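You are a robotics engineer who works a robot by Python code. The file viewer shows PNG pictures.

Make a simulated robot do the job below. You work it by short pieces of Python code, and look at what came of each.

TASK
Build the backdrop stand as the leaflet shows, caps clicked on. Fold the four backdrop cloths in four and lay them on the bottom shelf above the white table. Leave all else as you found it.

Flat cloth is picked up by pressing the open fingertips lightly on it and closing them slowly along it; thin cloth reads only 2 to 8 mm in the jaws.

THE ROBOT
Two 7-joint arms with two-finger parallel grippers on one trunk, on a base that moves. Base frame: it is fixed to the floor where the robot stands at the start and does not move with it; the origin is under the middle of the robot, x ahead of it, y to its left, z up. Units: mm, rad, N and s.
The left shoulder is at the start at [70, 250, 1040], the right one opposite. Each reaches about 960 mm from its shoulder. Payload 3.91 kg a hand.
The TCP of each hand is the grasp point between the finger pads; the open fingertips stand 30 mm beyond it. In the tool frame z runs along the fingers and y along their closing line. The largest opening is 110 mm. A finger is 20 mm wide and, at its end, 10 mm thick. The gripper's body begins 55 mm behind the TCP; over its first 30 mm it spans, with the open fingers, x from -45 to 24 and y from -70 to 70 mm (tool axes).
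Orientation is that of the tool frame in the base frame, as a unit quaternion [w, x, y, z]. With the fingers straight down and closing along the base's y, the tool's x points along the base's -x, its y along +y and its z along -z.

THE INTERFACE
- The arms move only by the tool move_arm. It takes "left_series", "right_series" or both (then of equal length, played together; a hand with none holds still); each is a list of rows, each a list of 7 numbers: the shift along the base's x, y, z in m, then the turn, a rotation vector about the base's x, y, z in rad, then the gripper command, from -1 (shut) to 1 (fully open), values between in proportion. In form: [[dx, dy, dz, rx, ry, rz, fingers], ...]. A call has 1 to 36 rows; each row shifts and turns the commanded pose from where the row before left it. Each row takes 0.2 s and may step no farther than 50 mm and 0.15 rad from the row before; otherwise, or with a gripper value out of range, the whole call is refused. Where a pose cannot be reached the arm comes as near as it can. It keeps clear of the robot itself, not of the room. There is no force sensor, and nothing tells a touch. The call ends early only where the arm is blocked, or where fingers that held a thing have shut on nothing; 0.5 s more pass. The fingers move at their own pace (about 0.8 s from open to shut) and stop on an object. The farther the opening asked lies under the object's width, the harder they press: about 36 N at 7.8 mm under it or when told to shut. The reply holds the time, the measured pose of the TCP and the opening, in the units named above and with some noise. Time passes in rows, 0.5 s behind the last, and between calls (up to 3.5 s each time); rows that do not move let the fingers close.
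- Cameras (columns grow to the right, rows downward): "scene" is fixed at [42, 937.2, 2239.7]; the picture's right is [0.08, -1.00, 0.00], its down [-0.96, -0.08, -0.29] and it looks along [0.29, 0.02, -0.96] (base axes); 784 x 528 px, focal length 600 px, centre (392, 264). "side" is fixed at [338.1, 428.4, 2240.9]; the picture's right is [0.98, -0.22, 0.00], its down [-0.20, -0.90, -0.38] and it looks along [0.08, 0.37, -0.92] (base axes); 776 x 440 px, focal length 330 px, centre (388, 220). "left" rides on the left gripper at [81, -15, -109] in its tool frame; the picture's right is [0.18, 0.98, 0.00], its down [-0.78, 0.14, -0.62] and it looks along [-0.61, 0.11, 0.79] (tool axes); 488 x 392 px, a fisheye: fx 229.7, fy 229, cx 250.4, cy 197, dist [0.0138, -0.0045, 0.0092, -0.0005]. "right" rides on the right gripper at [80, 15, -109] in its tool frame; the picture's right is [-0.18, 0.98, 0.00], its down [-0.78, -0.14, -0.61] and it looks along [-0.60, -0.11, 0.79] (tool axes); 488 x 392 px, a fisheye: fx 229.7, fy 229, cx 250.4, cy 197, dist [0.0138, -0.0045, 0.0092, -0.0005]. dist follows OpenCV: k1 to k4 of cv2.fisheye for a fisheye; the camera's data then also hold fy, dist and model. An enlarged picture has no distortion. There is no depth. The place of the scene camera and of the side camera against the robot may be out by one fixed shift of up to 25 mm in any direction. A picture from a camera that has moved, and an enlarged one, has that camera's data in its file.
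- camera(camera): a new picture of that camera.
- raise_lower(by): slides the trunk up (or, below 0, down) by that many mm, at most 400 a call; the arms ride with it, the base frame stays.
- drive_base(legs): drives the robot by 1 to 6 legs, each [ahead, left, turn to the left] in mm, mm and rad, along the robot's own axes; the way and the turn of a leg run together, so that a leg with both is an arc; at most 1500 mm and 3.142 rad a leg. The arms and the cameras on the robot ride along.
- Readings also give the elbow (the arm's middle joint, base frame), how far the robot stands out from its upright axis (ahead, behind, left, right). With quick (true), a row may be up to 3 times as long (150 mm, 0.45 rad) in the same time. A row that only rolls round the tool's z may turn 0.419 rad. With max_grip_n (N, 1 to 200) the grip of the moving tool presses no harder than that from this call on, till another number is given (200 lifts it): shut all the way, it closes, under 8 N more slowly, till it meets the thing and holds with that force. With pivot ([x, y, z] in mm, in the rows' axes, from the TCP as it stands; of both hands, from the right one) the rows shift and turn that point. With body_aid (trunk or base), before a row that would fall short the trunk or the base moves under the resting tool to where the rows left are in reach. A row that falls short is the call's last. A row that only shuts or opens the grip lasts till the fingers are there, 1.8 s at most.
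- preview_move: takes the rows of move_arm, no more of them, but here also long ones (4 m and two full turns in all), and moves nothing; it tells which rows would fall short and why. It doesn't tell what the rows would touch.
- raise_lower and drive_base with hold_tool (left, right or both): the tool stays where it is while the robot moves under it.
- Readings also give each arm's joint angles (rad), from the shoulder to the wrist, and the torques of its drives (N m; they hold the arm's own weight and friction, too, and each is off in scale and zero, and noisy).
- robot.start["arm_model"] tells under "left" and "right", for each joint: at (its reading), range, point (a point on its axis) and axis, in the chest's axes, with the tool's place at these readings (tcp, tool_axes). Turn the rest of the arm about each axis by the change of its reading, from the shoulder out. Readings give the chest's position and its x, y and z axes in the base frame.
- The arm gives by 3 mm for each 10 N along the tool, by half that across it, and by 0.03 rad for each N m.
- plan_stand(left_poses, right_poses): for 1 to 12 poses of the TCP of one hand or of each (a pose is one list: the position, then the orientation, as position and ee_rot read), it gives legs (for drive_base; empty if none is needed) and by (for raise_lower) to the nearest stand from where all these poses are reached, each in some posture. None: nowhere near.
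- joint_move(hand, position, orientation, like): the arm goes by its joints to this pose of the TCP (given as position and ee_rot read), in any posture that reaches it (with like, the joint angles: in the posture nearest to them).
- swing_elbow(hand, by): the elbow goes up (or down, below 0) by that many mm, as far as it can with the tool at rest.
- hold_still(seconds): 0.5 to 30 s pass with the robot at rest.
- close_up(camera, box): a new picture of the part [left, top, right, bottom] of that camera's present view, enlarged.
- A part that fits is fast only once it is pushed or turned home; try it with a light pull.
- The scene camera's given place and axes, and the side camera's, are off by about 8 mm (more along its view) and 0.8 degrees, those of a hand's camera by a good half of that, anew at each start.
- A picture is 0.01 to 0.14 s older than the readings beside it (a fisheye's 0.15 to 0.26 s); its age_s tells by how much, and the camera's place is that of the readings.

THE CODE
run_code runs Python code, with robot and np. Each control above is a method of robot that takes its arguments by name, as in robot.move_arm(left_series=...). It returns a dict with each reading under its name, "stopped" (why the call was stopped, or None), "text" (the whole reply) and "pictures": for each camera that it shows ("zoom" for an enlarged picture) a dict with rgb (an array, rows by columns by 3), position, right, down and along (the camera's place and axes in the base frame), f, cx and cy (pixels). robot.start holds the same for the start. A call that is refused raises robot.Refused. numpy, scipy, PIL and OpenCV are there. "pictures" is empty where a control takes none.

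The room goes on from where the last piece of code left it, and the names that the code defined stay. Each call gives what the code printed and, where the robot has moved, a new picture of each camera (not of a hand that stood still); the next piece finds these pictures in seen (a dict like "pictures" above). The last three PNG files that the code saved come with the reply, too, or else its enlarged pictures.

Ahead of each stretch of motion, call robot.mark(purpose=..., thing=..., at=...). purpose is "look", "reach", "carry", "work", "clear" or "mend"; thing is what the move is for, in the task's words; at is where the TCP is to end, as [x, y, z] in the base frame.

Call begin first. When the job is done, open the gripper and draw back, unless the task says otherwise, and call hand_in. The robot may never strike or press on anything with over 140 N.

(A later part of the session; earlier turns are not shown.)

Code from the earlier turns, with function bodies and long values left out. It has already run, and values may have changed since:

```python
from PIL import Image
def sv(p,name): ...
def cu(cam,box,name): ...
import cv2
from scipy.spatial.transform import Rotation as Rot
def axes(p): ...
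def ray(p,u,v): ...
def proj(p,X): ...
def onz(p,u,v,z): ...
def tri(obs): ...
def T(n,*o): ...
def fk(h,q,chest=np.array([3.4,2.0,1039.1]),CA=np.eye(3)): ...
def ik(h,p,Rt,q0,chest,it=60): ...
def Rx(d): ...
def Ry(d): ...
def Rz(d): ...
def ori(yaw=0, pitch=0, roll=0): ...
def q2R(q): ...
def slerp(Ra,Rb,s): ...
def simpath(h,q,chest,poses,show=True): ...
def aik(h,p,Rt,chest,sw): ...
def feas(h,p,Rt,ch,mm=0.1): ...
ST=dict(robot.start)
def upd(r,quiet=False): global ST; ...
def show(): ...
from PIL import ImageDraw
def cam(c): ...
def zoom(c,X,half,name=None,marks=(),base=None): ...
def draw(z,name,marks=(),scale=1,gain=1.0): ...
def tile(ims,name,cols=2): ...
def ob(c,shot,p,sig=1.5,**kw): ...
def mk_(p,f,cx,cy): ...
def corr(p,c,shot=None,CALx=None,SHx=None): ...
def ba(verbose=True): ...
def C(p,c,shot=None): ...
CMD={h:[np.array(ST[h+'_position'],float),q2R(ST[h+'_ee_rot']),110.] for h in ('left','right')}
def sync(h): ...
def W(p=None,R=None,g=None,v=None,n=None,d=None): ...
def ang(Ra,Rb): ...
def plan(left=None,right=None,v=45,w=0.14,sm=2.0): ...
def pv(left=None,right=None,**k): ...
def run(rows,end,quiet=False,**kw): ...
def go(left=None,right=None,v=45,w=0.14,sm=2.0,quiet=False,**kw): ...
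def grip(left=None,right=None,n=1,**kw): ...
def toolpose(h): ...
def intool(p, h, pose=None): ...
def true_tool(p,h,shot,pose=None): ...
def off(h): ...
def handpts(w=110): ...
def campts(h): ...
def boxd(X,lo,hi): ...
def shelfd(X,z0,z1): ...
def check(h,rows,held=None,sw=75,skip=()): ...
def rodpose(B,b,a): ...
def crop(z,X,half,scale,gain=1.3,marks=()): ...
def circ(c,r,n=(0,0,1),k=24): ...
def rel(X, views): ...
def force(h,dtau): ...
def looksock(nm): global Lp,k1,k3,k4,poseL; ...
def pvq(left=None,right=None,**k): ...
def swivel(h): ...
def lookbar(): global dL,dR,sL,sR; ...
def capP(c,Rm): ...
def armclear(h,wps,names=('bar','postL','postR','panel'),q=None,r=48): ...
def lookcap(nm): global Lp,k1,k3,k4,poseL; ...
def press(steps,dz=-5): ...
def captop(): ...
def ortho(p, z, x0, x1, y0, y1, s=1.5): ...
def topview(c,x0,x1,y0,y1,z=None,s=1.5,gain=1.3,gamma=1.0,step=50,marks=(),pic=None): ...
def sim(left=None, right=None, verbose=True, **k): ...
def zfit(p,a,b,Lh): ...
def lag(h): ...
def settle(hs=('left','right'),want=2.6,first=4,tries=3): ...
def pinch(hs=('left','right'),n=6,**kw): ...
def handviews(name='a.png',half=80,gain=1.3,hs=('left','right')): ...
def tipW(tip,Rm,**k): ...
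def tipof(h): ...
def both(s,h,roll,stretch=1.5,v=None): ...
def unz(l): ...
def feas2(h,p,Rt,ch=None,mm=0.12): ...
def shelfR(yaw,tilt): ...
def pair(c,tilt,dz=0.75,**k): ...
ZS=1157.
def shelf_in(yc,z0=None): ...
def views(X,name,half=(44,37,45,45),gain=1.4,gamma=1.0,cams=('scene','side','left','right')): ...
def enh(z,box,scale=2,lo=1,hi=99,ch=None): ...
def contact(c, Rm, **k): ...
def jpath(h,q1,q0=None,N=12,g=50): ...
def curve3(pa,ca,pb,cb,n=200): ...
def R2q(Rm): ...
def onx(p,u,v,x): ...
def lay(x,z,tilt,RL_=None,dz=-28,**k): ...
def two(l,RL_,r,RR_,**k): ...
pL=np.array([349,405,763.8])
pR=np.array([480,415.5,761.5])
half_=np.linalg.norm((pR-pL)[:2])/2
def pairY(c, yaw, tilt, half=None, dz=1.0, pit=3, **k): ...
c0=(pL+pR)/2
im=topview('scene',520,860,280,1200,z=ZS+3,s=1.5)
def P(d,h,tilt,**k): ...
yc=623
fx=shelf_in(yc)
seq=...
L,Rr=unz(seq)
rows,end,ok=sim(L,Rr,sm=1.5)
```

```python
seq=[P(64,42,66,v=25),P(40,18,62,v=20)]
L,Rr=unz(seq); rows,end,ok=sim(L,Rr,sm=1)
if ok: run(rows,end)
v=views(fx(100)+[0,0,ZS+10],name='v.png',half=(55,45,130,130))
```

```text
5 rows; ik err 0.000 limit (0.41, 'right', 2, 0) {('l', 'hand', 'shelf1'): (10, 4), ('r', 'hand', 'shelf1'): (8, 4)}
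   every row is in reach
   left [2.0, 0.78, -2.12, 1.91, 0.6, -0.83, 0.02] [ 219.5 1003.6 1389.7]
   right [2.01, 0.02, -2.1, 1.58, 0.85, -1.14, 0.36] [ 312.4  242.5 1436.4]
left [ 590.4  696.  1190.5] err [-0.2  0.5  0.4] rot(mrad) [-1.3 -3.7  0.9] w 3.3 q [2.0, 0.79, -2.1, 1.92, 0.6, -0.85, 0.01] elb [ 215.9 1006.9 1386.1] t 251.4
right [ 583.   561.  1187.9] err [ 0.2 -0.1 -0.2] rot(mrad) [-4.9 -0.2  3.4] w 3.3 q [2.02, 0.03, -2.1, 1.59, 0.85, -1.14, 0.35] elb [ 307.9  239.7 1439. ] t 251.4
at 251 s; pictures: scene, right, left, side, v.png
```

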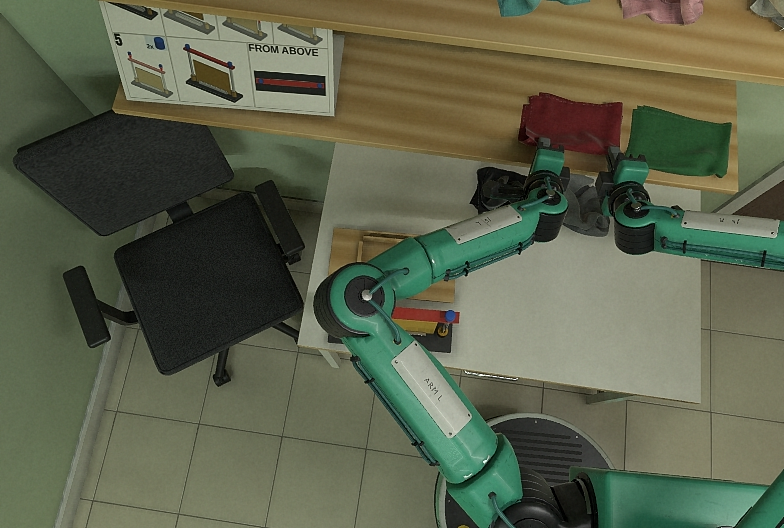

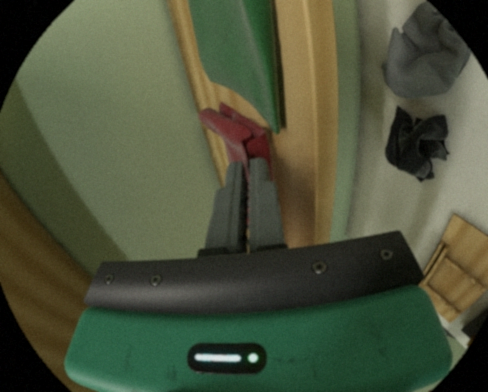

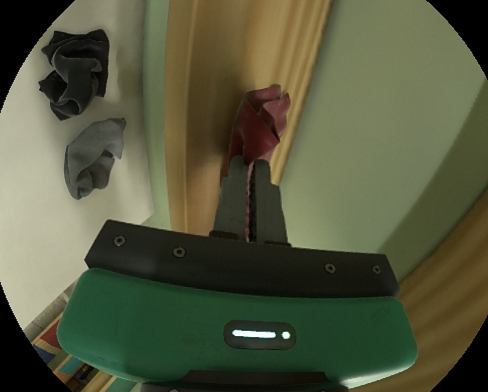

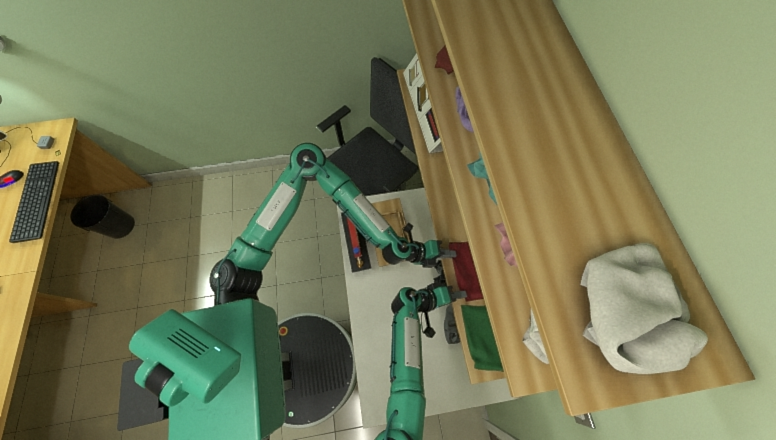

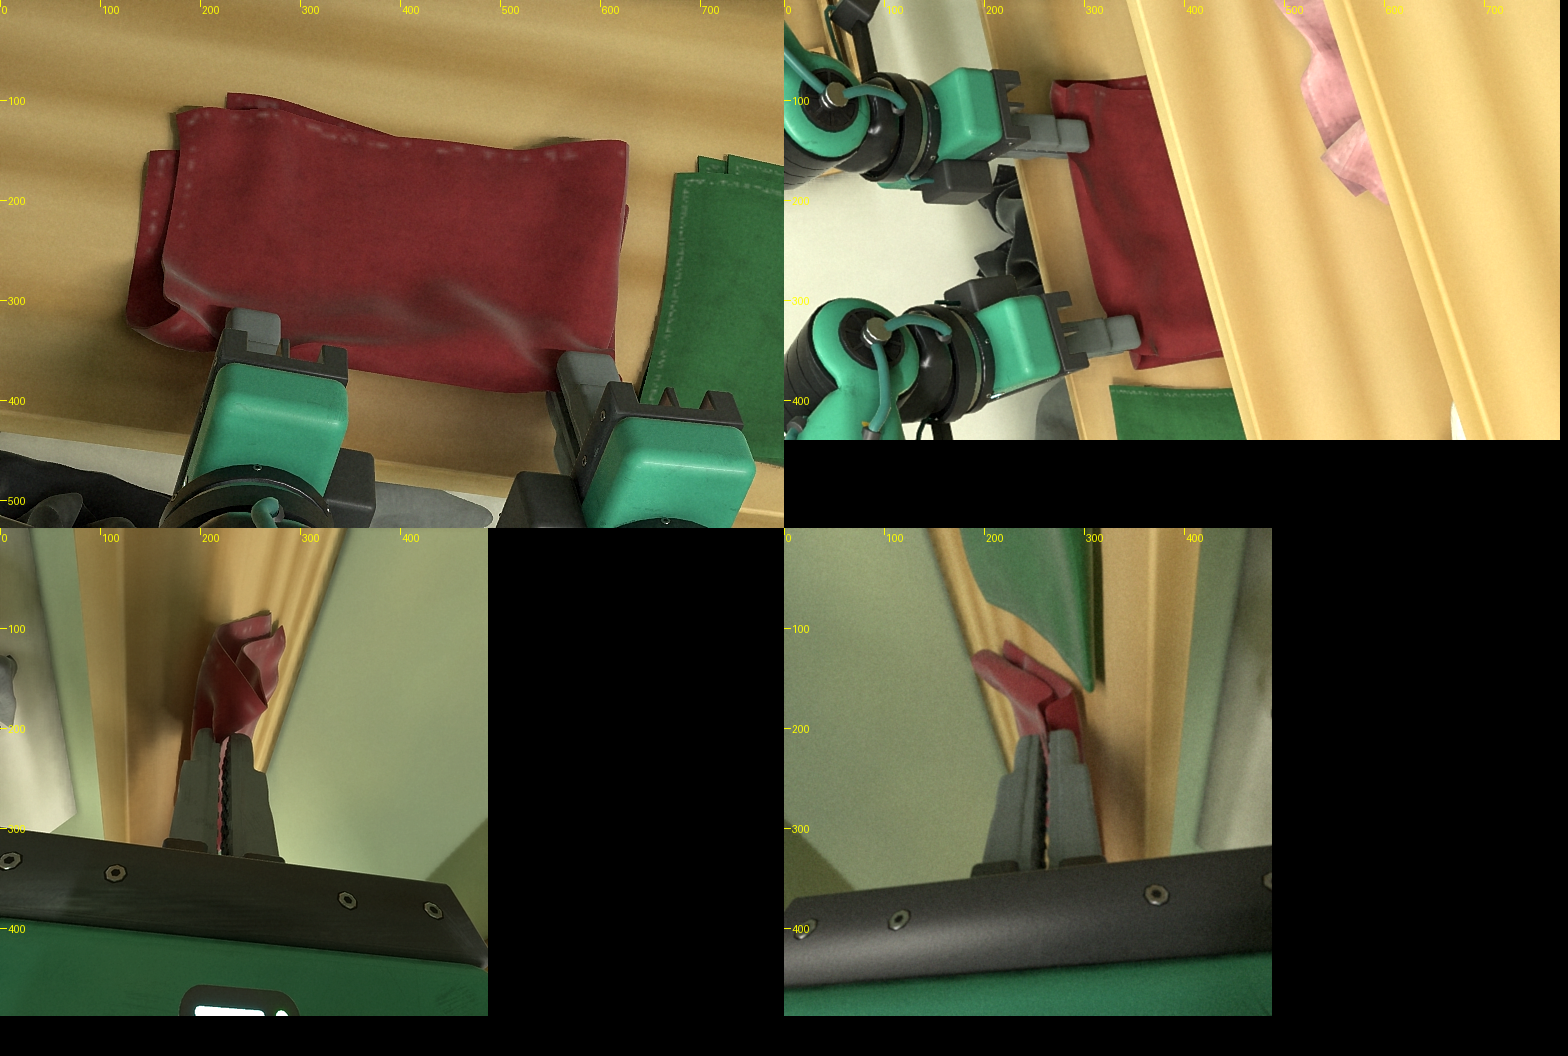

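```python
robot.mark(purpose='clear',thing='red backdrop cloth',at=[495,700,1205])
seq=[P(40,18,62,g=15,n=2),P(2,23,62,v=20),P(-60,30,58,v=35)]
L,Rr=unz(seq); rows,end,ok=sim(L,Rr,sm=0.8)
if ok: run(rows,end)
im=topview('scene',520,860,280,900,z=ZS+3,s=2); im.save('a.png')
v=views([660,560,790],name='v.png',half=(55,45,110,110))
```

```text
7 rows; ik err 0.000 limit (0.32, 'left', 4, 6) {('l', 'hand', 'shelf1'): (4, 2), ('r', 'hand', 'shelf1'): (2, 2)}
   every row is in reach
   left [2.11, 0.92, -2.12, 2.2, 0.7, -0.99, -0.01] [ 171.8 1041.1 1398.4]
   right [2.1, 0.04, -2.02, 1.83, 0.96, -1.3, 0.45] [ 296.1  236.3 1468.8]
left [ 492.   702.1 1204.3] err [0.4 0.9 0.4] rot(mrad) [ 1.6 -3.4 -2.9] w 14.7 q [2.12, 0.92, -2.12, 2.21, 0.7, -0.99, -0.0] elb [ 168.  1041.9 1399. ] t 253.9
right [ 485.5  566.  1201.5] err [ 1.6 -0.9 -0.4] rot(mrad) [-3.4  4.7  7.3] w 14.6 q [2.1, 0.05, -2.02, 1.84, 0.96, -1.29, 0.44] elb [ 293.1  233.  1471.1] t 253.9
at 254 s; pictures: scene, right, left, side, a.png, v.png
```

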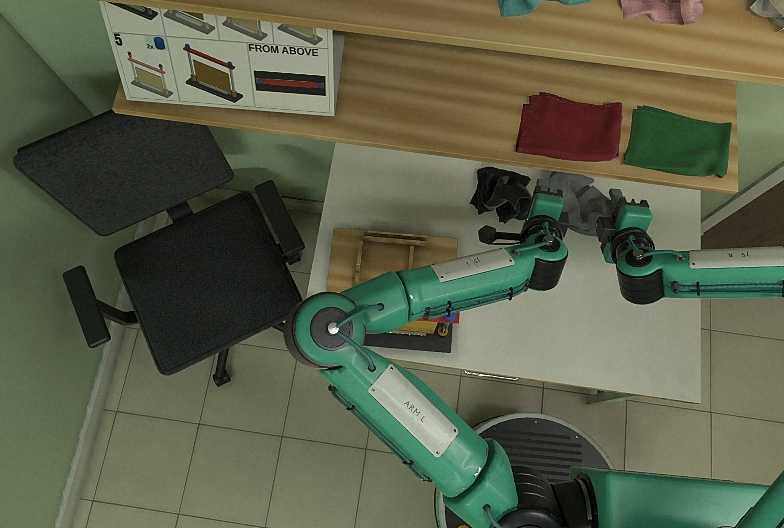

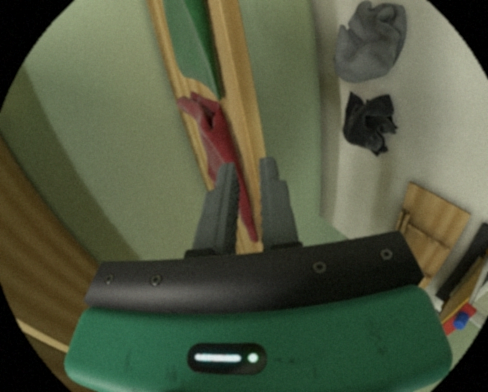

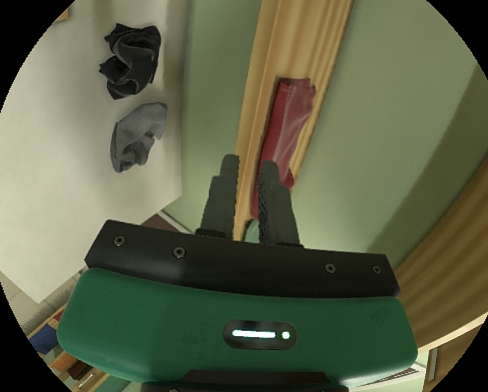

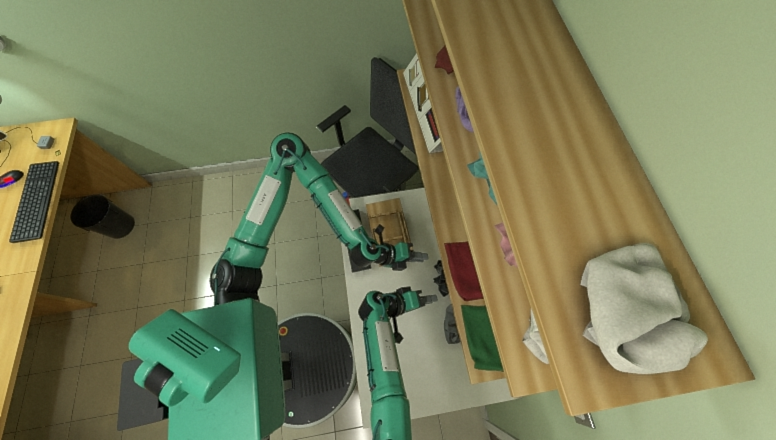

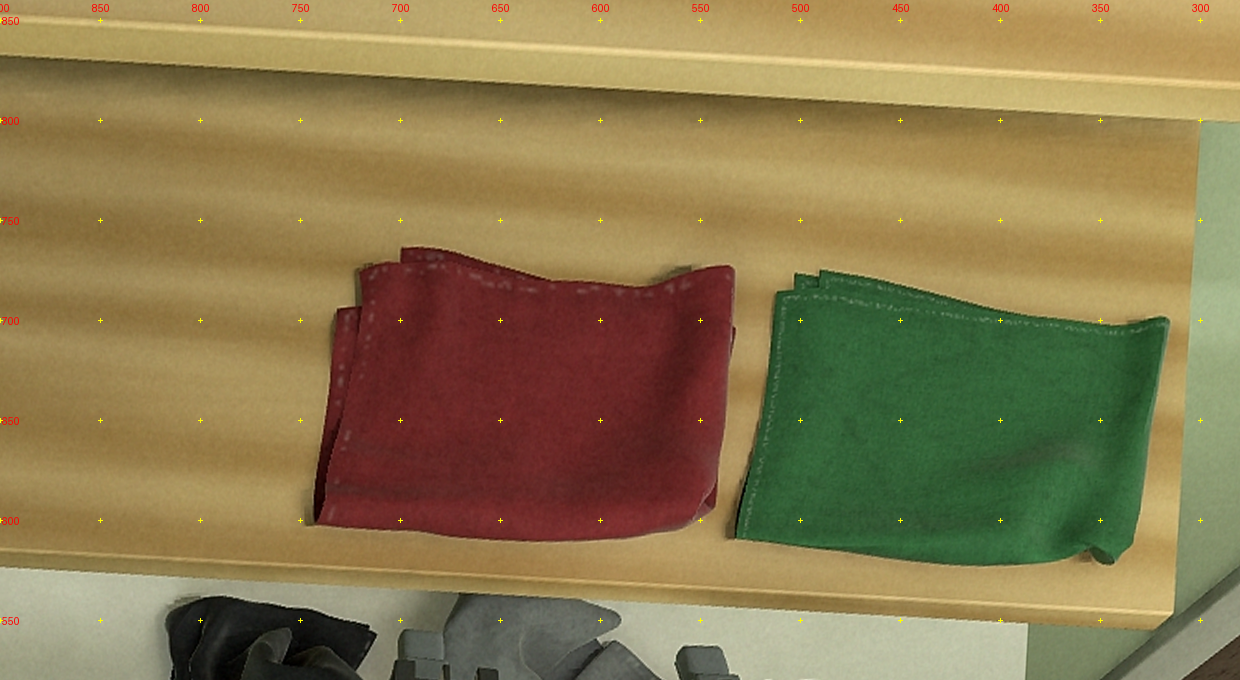

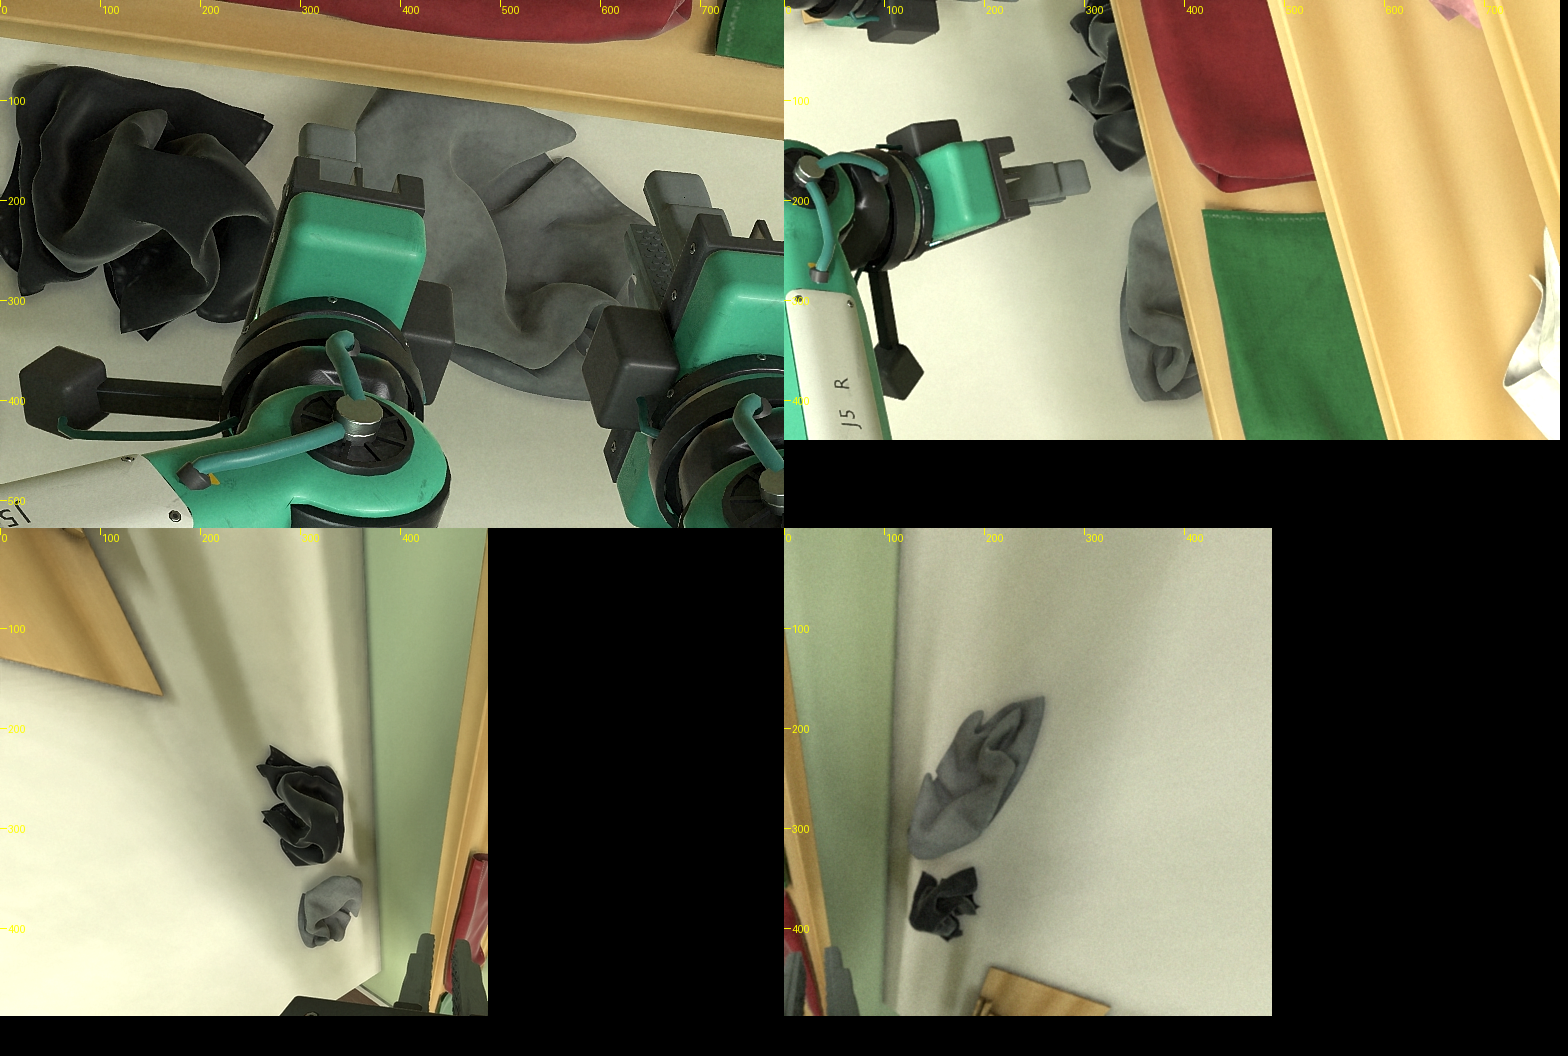

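```python
def gam(z,g=0.55,gain=1.25,box=None,scale=1.5):
    a=np.asarray(z['rgb']).astype(np.float32)/255
    box=box or [0,0,a.shape[1],a.shape[0]]
    a=cv2.GaussianBlur(a[box[1]:box[3],box[0]:box[2]],(0,0),0.6)
    im=Image.fromarray((np.clip(a**g*gain,0,1)*255).astype(np.uint8)); im=im.resize((int(im.width*scale),int(im.height*scale)),Image.BICUBIC); d=ImageDraw.Draw(im)
    for k in range((box[0]//50+1)*50,box[2],50): d.line([(k-box[0])*scale,0,(k-box[0])*scale,6],fill=(255,0,0)); d.text(((k-box[0])*scale+2,4),str(k),fill=(255,0,0))
    for k in range((box[1]//50+1)*50,box[3],50): d.line([0,(k-box[1])*scale,6,(k-box[1])*scale],fill=(255,0,0)); d.text((8,(k-box[1])*scale-5),str(k),fill=(255,0,0))
    return im
bl=C(zoom('left',[670,705,785],45),'left'); bs=C(zoom('scene',[670,705,785],33),'scene'); br=C(zoom('right',[670,705,785],36),'right'); bd=C(zoom('side',[640,705,785],24),'side')
tile([gam(bl,0.6,2.0),gam(bs,0.6,2.2,[100,0,700,528],1.39),gam(br,0.6,2.0),gam(bd,0.6,2.0,[100,0,700,440],1.39)],'a.png')
```

```text
at 254 s; pictures: a.png
```

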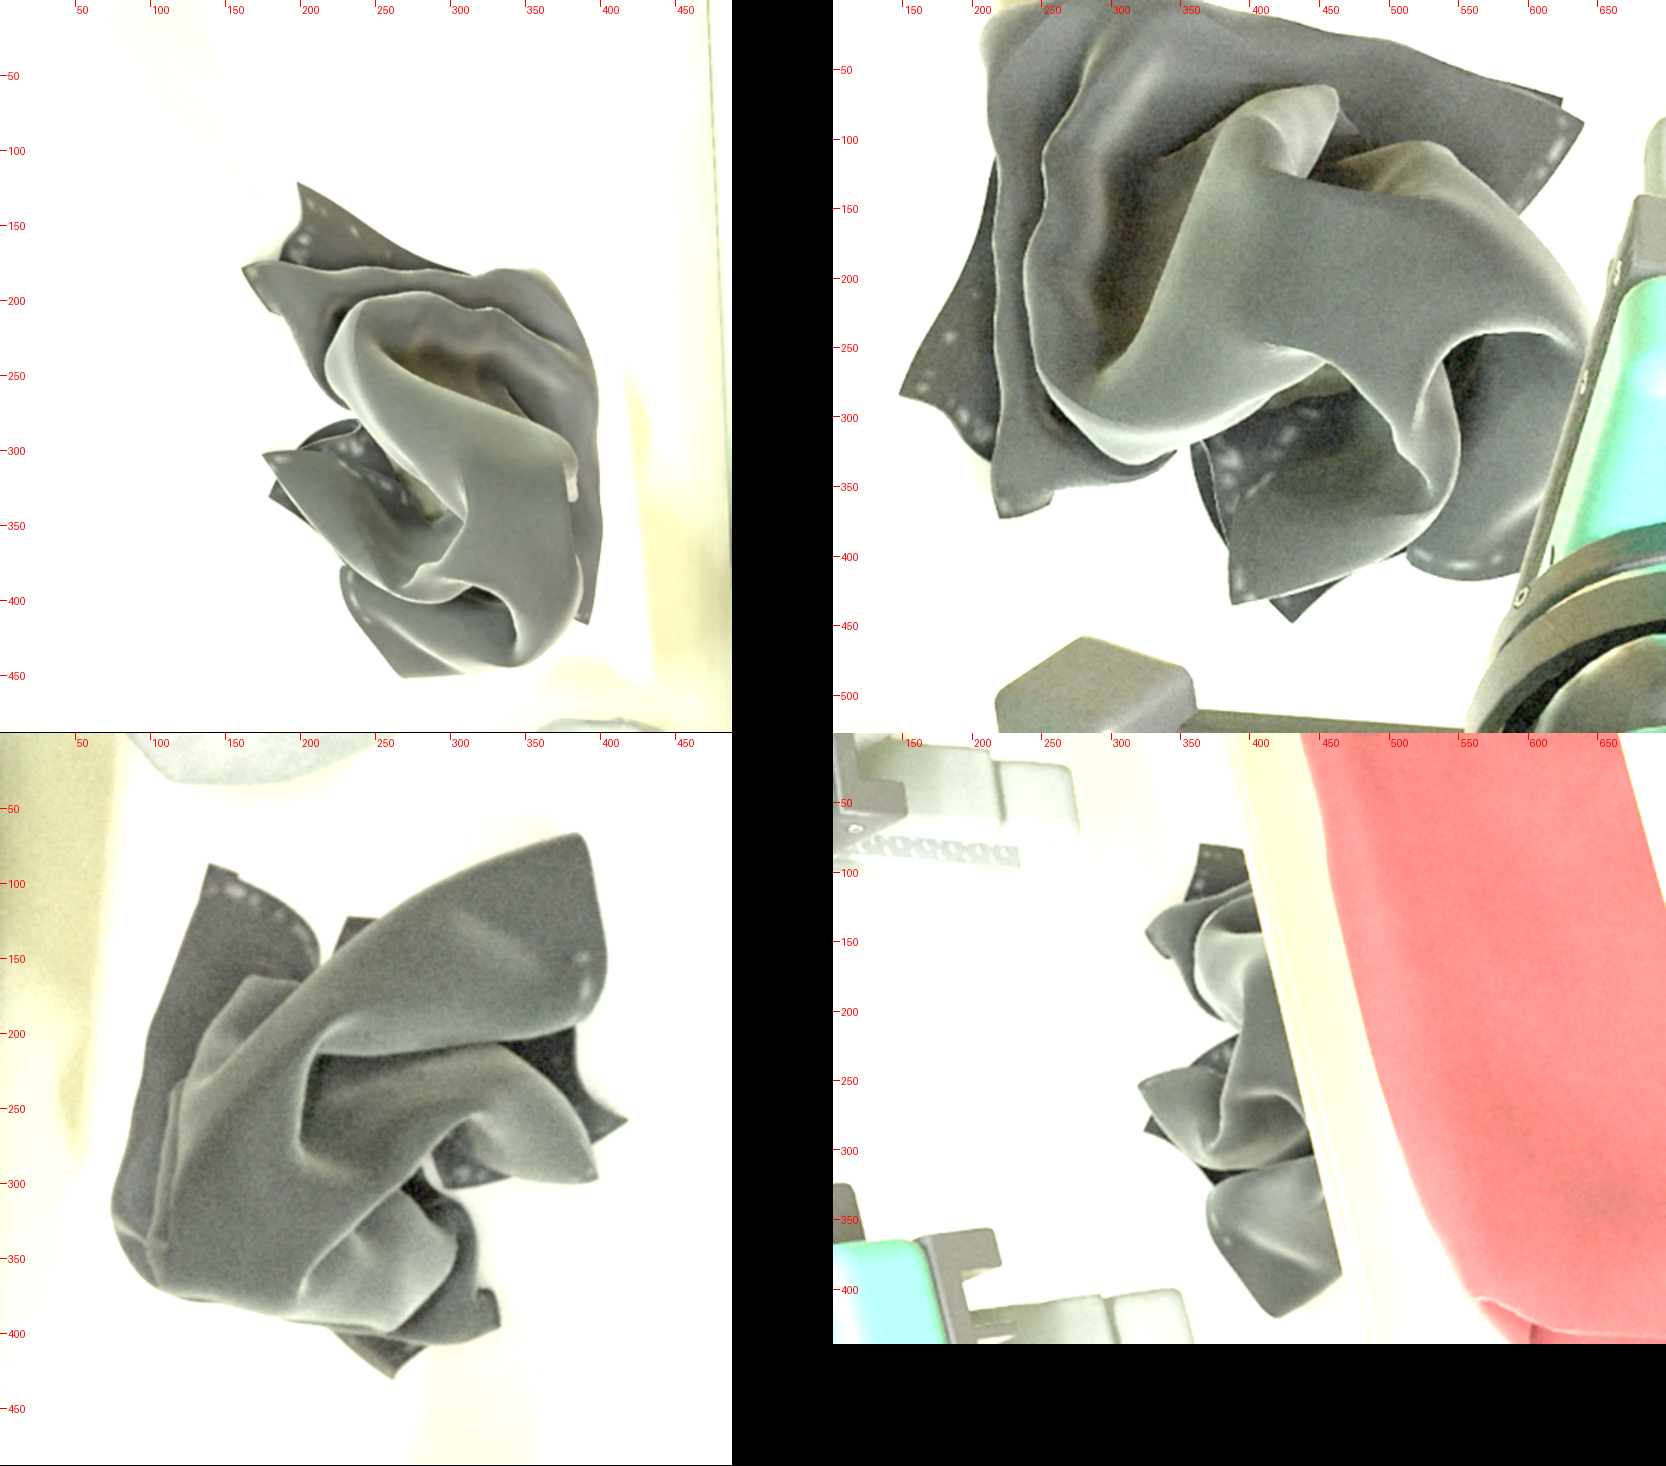

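```python
print('K1',tri([(bs,148,284),(bl,198,122),(bd,364,80),(br,261,430)]))
print('K2',tri([(bs,220,373),(bl,161,178),(bd,324,143),(br,333,395)]))
print('K3',tri([(bs,387,435),(bl,175,302),(bd,319,253),(br,398,297)]))
print('K4',tri([(bs,430,448),(bl,179,330),(bd,324,287),(br,418,258)]))
print('K6',onz(br,232,122,767))
gl=C(zoom('left',[660,500,785],42),'left'); gs=C(zoom('scene',[670,500,785],36),'scene'); gr=C(zoom('right',[660,500,785],48),'right'); gd=C(zoom('side',[640,500,785],24),'side')
tile([enh(gl,[0,0,488,488],1.5),enh(gs,[100,0,700,528],1.39),enh(gr,[0,0,488,488],1.5),enh(gd,[100,0,700,440],1.39)],'a.png')
```

```text
K1 (array([646.4, 785.9, 770.2]), [1.6, 0.4, 1.2, 2.6])
K2 (array([619.6, 760.5, 764.6]), [1.5, 0.9, 1.6, 2.3])
K3 (array([601.3, 706.4, 769.5]), [1.6, 1.0, 1.3, 2.0])
K4 (array([600.4, 691.3, 763.2]), [1.5, 1.0, 1.5, 2.0])
K6 [690.8 642.9 767. ]
at 254 s; pictures: a.png
```

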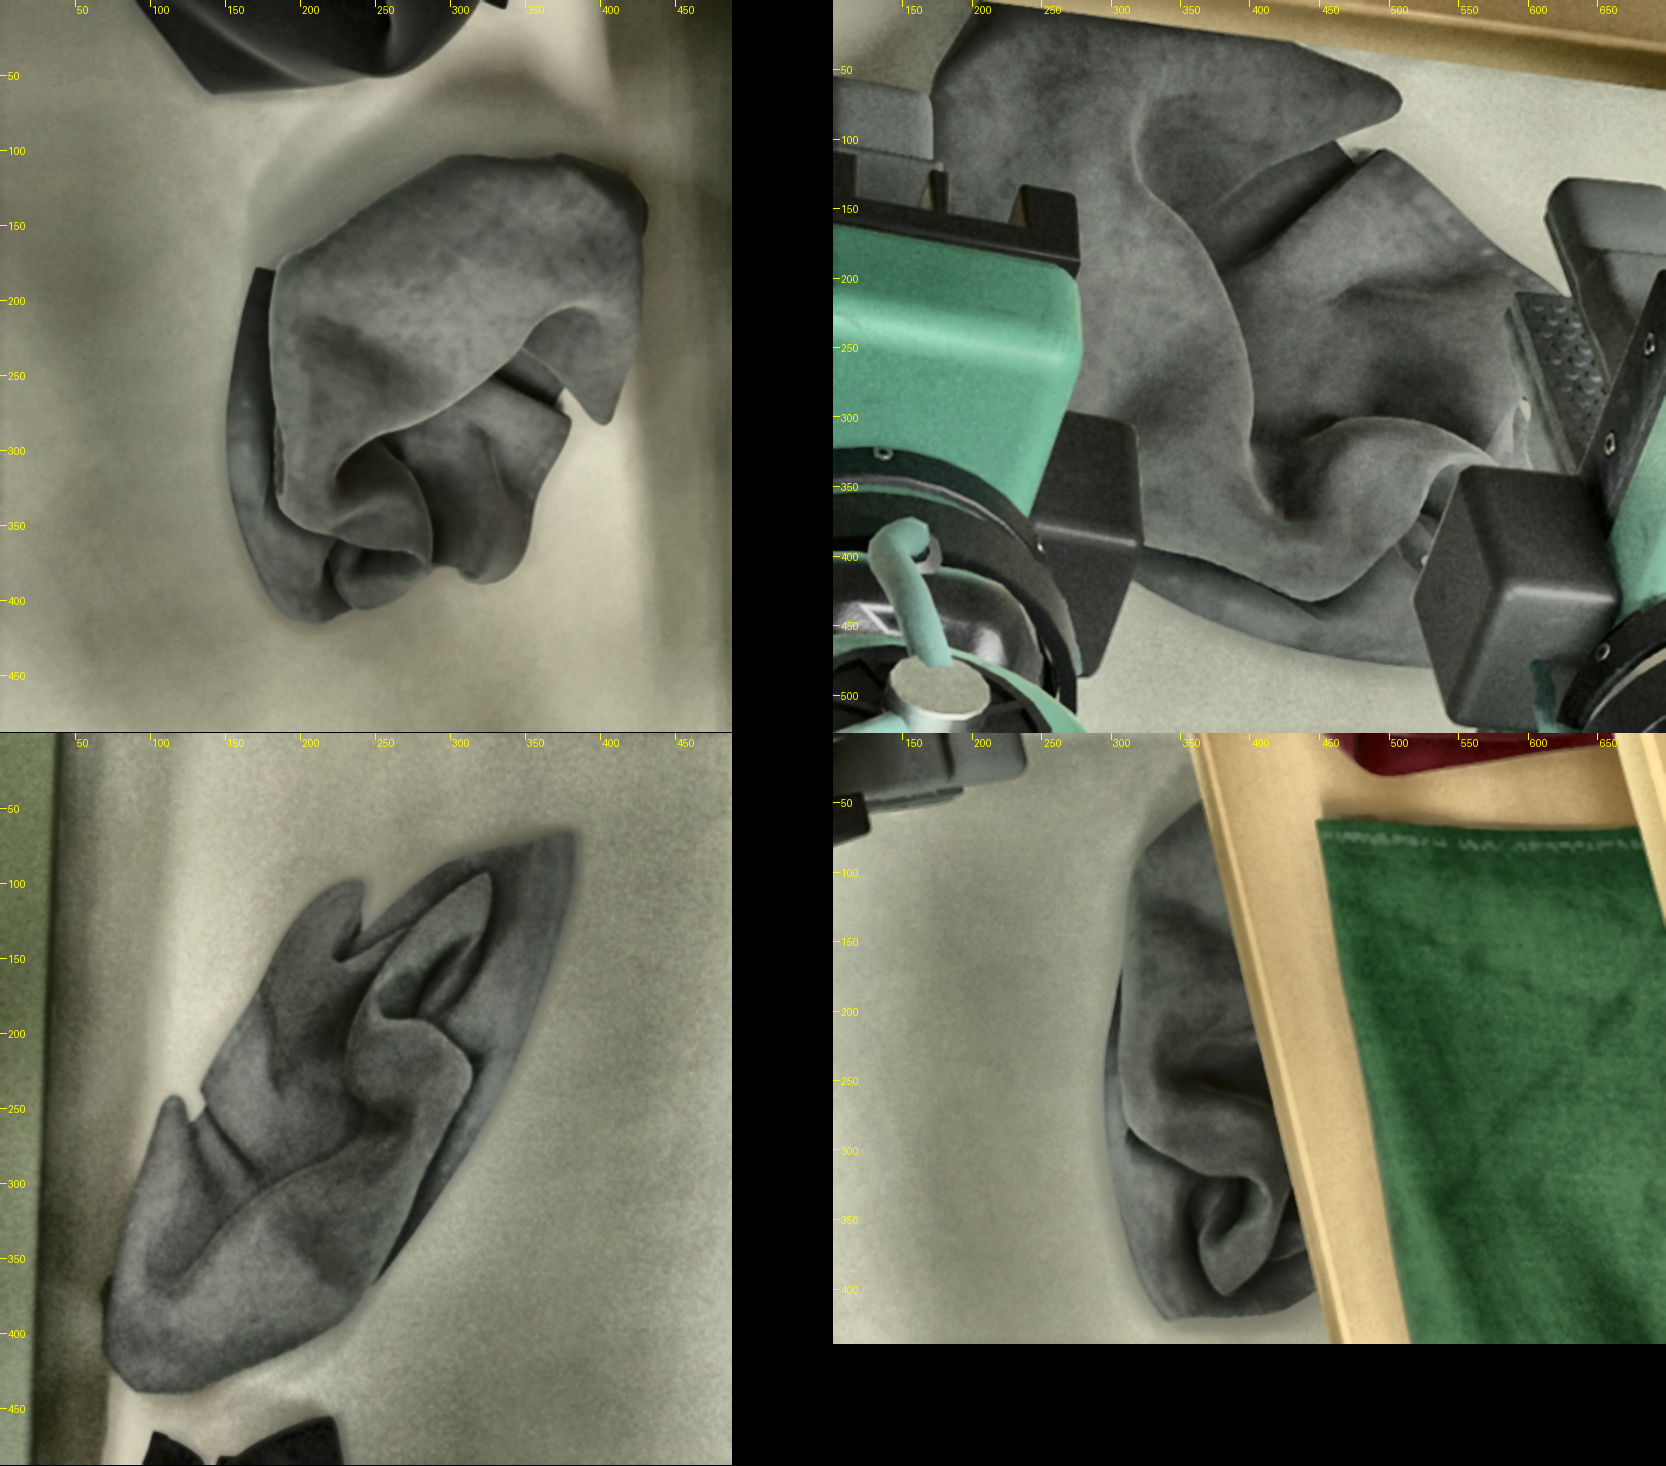

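```python
print('edge1',[np.round(onz(bl,*uv,768),1) for uv in [(198,122),(235,145),(270,166),(312,182)]])
print('edge2',[np.round(onz(bl,*uv,768),1) for uv in [(198,122),(201,145),(195,158),(186,172)]])
print('edge1 s',[np.round(onz(bs,*uv,768),1) for uv in [(148,284),(175,225),(200,170),(215,120)]])
print('edge2 s',[np.round(onz(bs,*uv,768),1) for uv in [(148,284),(175,295),(195,318),(215,332)]])
e=curve3(bs,[(215,360),(218,310),(218,260),(215,200),(218,130),(212,60)],bl,[(161,178),(185,173),(225,181),(265,179),(310,183),(345,179),(370,190),(390,230)])
e=curve3(bs,[(262,290),(240,230),(250,160),(270,90)],bl,[(218,240),(230,212),(255,198),(285,195),(310,206),(335,208),(370,230),(392,250)])
```

```text
edge1 [array([647.6, 786.2, 768. ]), array([664.6, 779.3, 768. ]), array([682.4, 772.4, 768. ]), array([707.8, 767.5, 768. ])]
edge2 [array([647.6, 786.2, 768. ]), array([645.4, 777.1, 768. ]), array([640. , 771.3, 768. ]), array([632.8, 765. , 768. ])]
edge1 s [array([645.6, 786.3, 768. ]), array([667.2, 778.6, 768. ]), array([687.4, 771.3, 768. ]), array([705.7, 767.3, 768. ])]
edge2 s [array([645.6, 786.3, 768. ]), array([642.6, 777.3, 768. ]), array([635.1, 770.4, 768. ]), array([630.8, 763.7, 768. ])]
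(215, 360) [636.9 758.5 728.3] [0.1, 0.1] 0
(218, 310) [632.1 765.  783.6] [0.0, 0.0] 31
(218, 260) [661.  762.6 756.5] [0.1, 0.1] 53
(215, 200) [675.3 766.4 772.2] [0.0, 0.0] 82
(218, 130) [696.7 767.6 780.1] [0.0, 0.0] 114
(212, 60) [715.5 772.2 792.6] [0.0, 0.0] 144
(262, 290) [587.8 767.6 909.2] [0.1, 0.1] 52
(240, 230) [669.2 756.5 763.9] [0.2, 0.2] 54
(250, 160) [676.5 759.7 803.4] [0.0, 0.0] 102
(270, 90) [693.  756.8 821.5] [0.1, 0.1] 148
at 254 s; pictures: none, as the robot has not moved
```

```python
RK=ori(-96,0); pK=np.array([658,777.5,763.8])
L=[tipW([480,725,1040],slerp(CMD['left'][1],RK,.4),g=40),tipW([520,760,885],slerp(CMD['left'][1],RK,.75)),tipW([630,780,835],RK),tipW(pK+[0,0,42],RK,v=30)]
RW=ori(55,75)
Rr=[tipW([450,500,1130],slerp(CMD['right'][1],RW,.35),g=40),tipW([400,400,1060],slerp(CMD['right'][1],RW,.7)),tipW([355,335,1020],RW),W()]
rows,end,ok=sim(L,Rr,sm=2)
```

```text
14 rows; ik err 0.000 limit (0.16, 'right', 4, 8) {('l', 'hand', 'shelf1'): (30, 9), ('l', 'arm', 'shelf1'): (7, 10)}
   every row is in reach
   left [1.36, 0.26, -2.12, 0.51, 2.03, -1.11, -1.49] [ 325.9  822.6 1183.9]
   right [0.82, 1.27, -1.4, 2.29, -0.54, -0.11, 1.6] [  48.  -141.9 1183.3]
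at 254 s; pictures: scene, side
```

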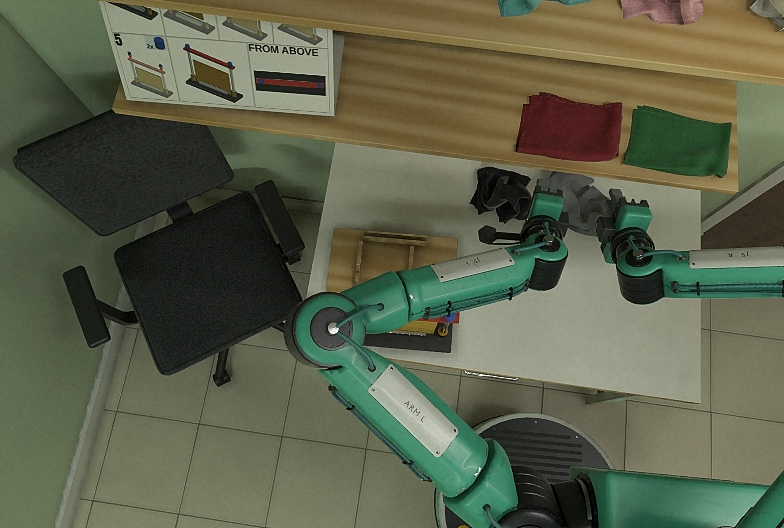

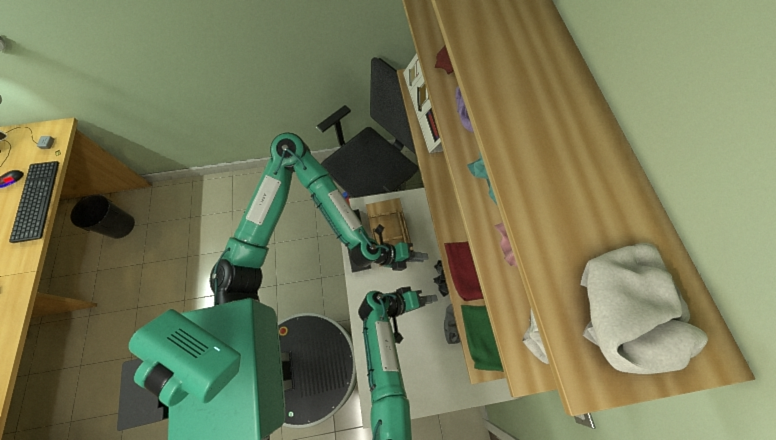

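```python
L=[tipW([475,725,1030],slerp(CMD['left'][1],RK,.4),g=40),tipW([505,762,860],slerp(CMD['left'][1],RK,.7)),tipW([575,785,800],slerp(CMD['left'][1],RK,.9)),tipW([640,792,788],RK,v=35),tipW(pK+[0,3,20],RK,v=20)]
RW=ori(38,78)
Rr=[tipW([450,500,1130],slerp(CMD['right'][1],RW,.35),g=40),tipW([400,420,1060],slerp(CMD['right'][1],RW,.7)),tipW([365,375,1030],slerp(CMD['right'][1],RW,.9)),tipW([355,360,1020],RW),W()]
rows,end,ok=sim(L,Rr,sm=1.5)
print(feas2('left',pK+[0,0,27],RK))
```

```text
15 rows; ik err 0.000 limit (0.09, 'right', 4, 9) {('l', 'hand', 'tray'): (16, 10), ('l', 'hand', 'table'): (24, 14)}
   every row is in reach
   left [1.3, 0.22, -2.12, 0.39, 2.05, -1.11, -1.55] [ 323.5  804.9 1161.2]
   right [1.23, 1.1, -1.99, 2.4, -0.72, -0.77, 1.84] [ 130.2 -113.3 1200.1]
{}
at 254 s; pictures: scene, side
```

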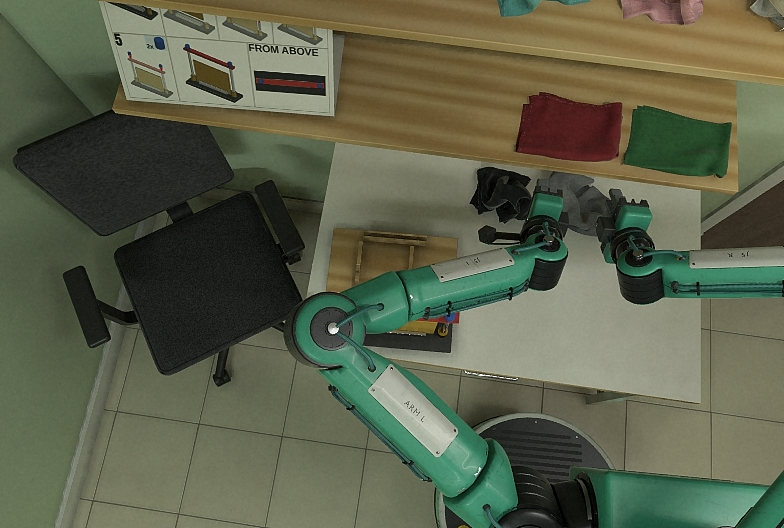

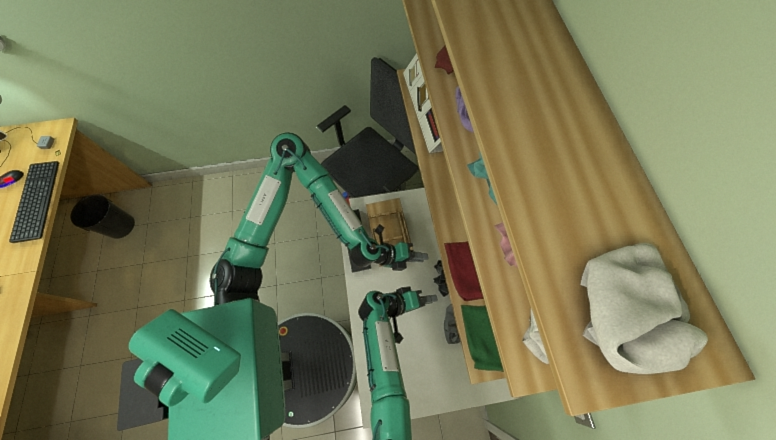

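```python
robot.mark(purpose='reach',thing='black backdrop cloth',at=[658,777,792])
r=robot.raise_lower(by=-75); upd(r); sync('left'); sync('right')
L=[tipW([478,728,1010],slerp(CMD['left'][1],RK,.35),g=40),tipW([505,762,860],slerp(CMD['left'][1],RK,.7)),tipW([575,783,802],slerp(CMD['left'][1],RK,.9)),tipW([640,792,790],RK,v=35),tipW(pK+[0,3,20],RK,v=20)]
Rr=[tipW([460,500,1080],slerp(CMD['right'][1],RW,.35),g=40),tipW([410,420,1040],slerp(CMD['right'][1],RW,.7)),tipW([380,375,1025],slerp(CMD['right'][1],RW,.9)),tipW([372,355,1020],RW),W()]
rows,end,ok=sim(L,Rr,sm=1.5)
print(feas2('left',pK+[0,0,27],RK),feas2('left',[405,540,1218],ori(5,30)),feas2('left',[405,540,1218],ori(-90,30)))
```

```text
left [ 491.5  702.4 1131.2] w 14.7 q [2.14, 0.92, -2.14, 2.2, 0.7, -0.98, 0.0] elb [ 167.1 1040.9 1328.9]
right [ 483.6  566.4 1128.6] w 14.6 q [2.11, 0.04, -2.02, 1.84, 0.96, -1.29, 0.44] elb [ 291.   233.9 1398. ]
t 255.3 base [-123.8, 482.6, -0.003] chest [-122.1, 486.2, 1199.5]
14 rows; ik err 0.000 limit (0.03, 'right', 4, 10) {('l', 'hand', 'tray'): (20, 9), ('l', 'hand', 'table'): (24, 13)}
   every row is in reach
   left [1.47, 0.33, -2.15, 0.66, 2.03, -1.13, -1.42] [ 325.7  848.3 1152.9]
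   right [1.37, 1.16, -1.88, 2.48, -0.39, -0.7, 1.68] [ 115.6 -125.6 1158.4]
{'+': [(25, 135)], '-': [(0, 135)]} {'+': [(85, 160)], '-': [(85, 160)]} {'+': [(70, 140)], '-': [(50, 130)]}
at 255 s; pictures: scene, right, left, side
```

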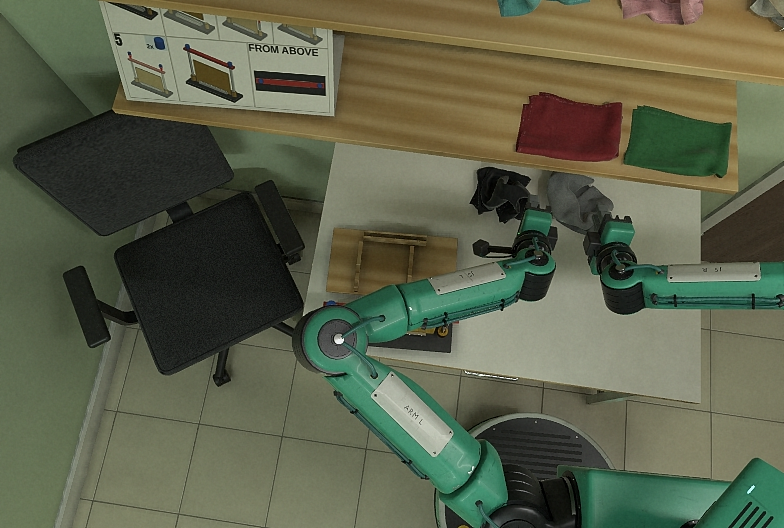

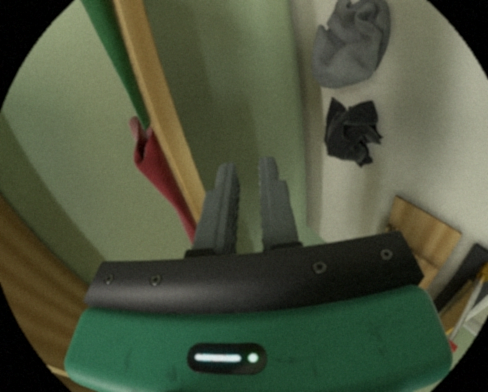

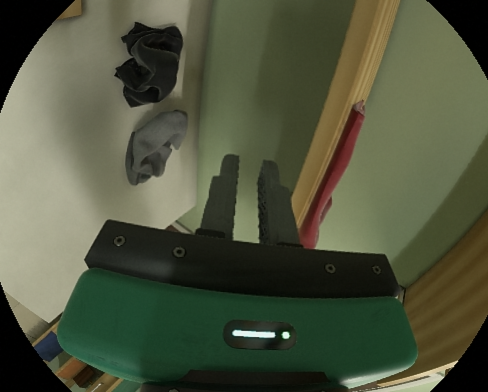

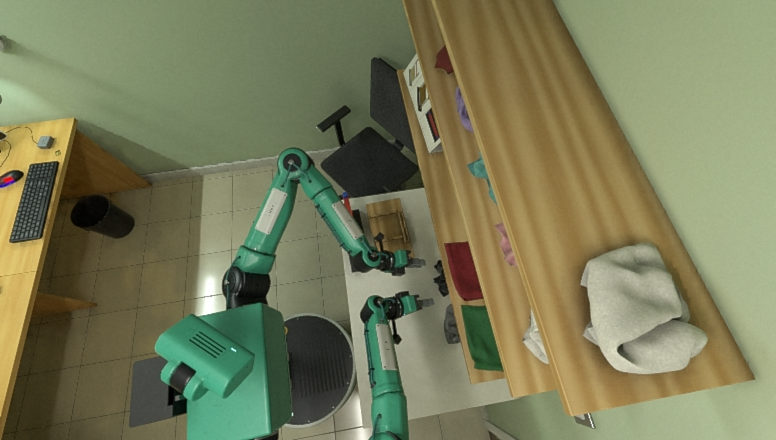

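```python
RW=ori(72,52)
Rr=[tipW([470,500,1080],slerp(CMD['right'][1],RW,.3),g=40),tipW([440,420,1040],slerp(CMD['right'][1],RW,.65)),tipW([420,365,1015],slerp(CMD['right'][1],RW,.9)),tipW([412,340,1005],RW),W()]
rows,end,ok=sim(L,Rr,sm=1.5)
if ok: run(rows,end)
bl=C(zoom('left',[658,772,772],75),'left'); bs=C(zoom('scene',[660,775,775],22),'scene')
tile([gam(bl,0.7,1.6),gam(bs,0.7,1.6,[100,0,700,528],1.39)],'a.png')
```

```text
13 rows; ik err 0.000 limit (0.21, 'left', 3, 6) {('l', 'hand', 'tray'): (20, 8), ('l', 'hand', 'table'): (24, 12)}
   every row is in reach
   left [1.47, 0.33, -2.15, 0.66, 2.03, -1.13, -1.42] [ 325.7  848.3 1152.9]
   right [1.78, 1.09, -2.0, 2.09, 2.02, -0.48, -0.61] [ 143.3 -111.8 1233.8]
left [659.2 780.9 812. ] err [ 1.2  0.4 -1.8] rot(mrad) [ 4.6  6.8 -1.3] w 39.7 q [1.43, 0.37, -1.96, 0.68, 1.83, -1.2, -1.39] elb [ 318.9  861.1 1136.8] t 259.2
right [ 406.3  317.7 1021.2] err [ 1.6  0.2 -2.3] rot(mrad) [ 0.1  1.3 -6. ] w 39.8 q [1.76, 1.09, -1.97, 2.1, 1.98, -0.48, -0.57] elb [ 139.9 -112.8 1229.9] t 259.2
at 259 s; pictures: scene, right, left, side, a.png
```

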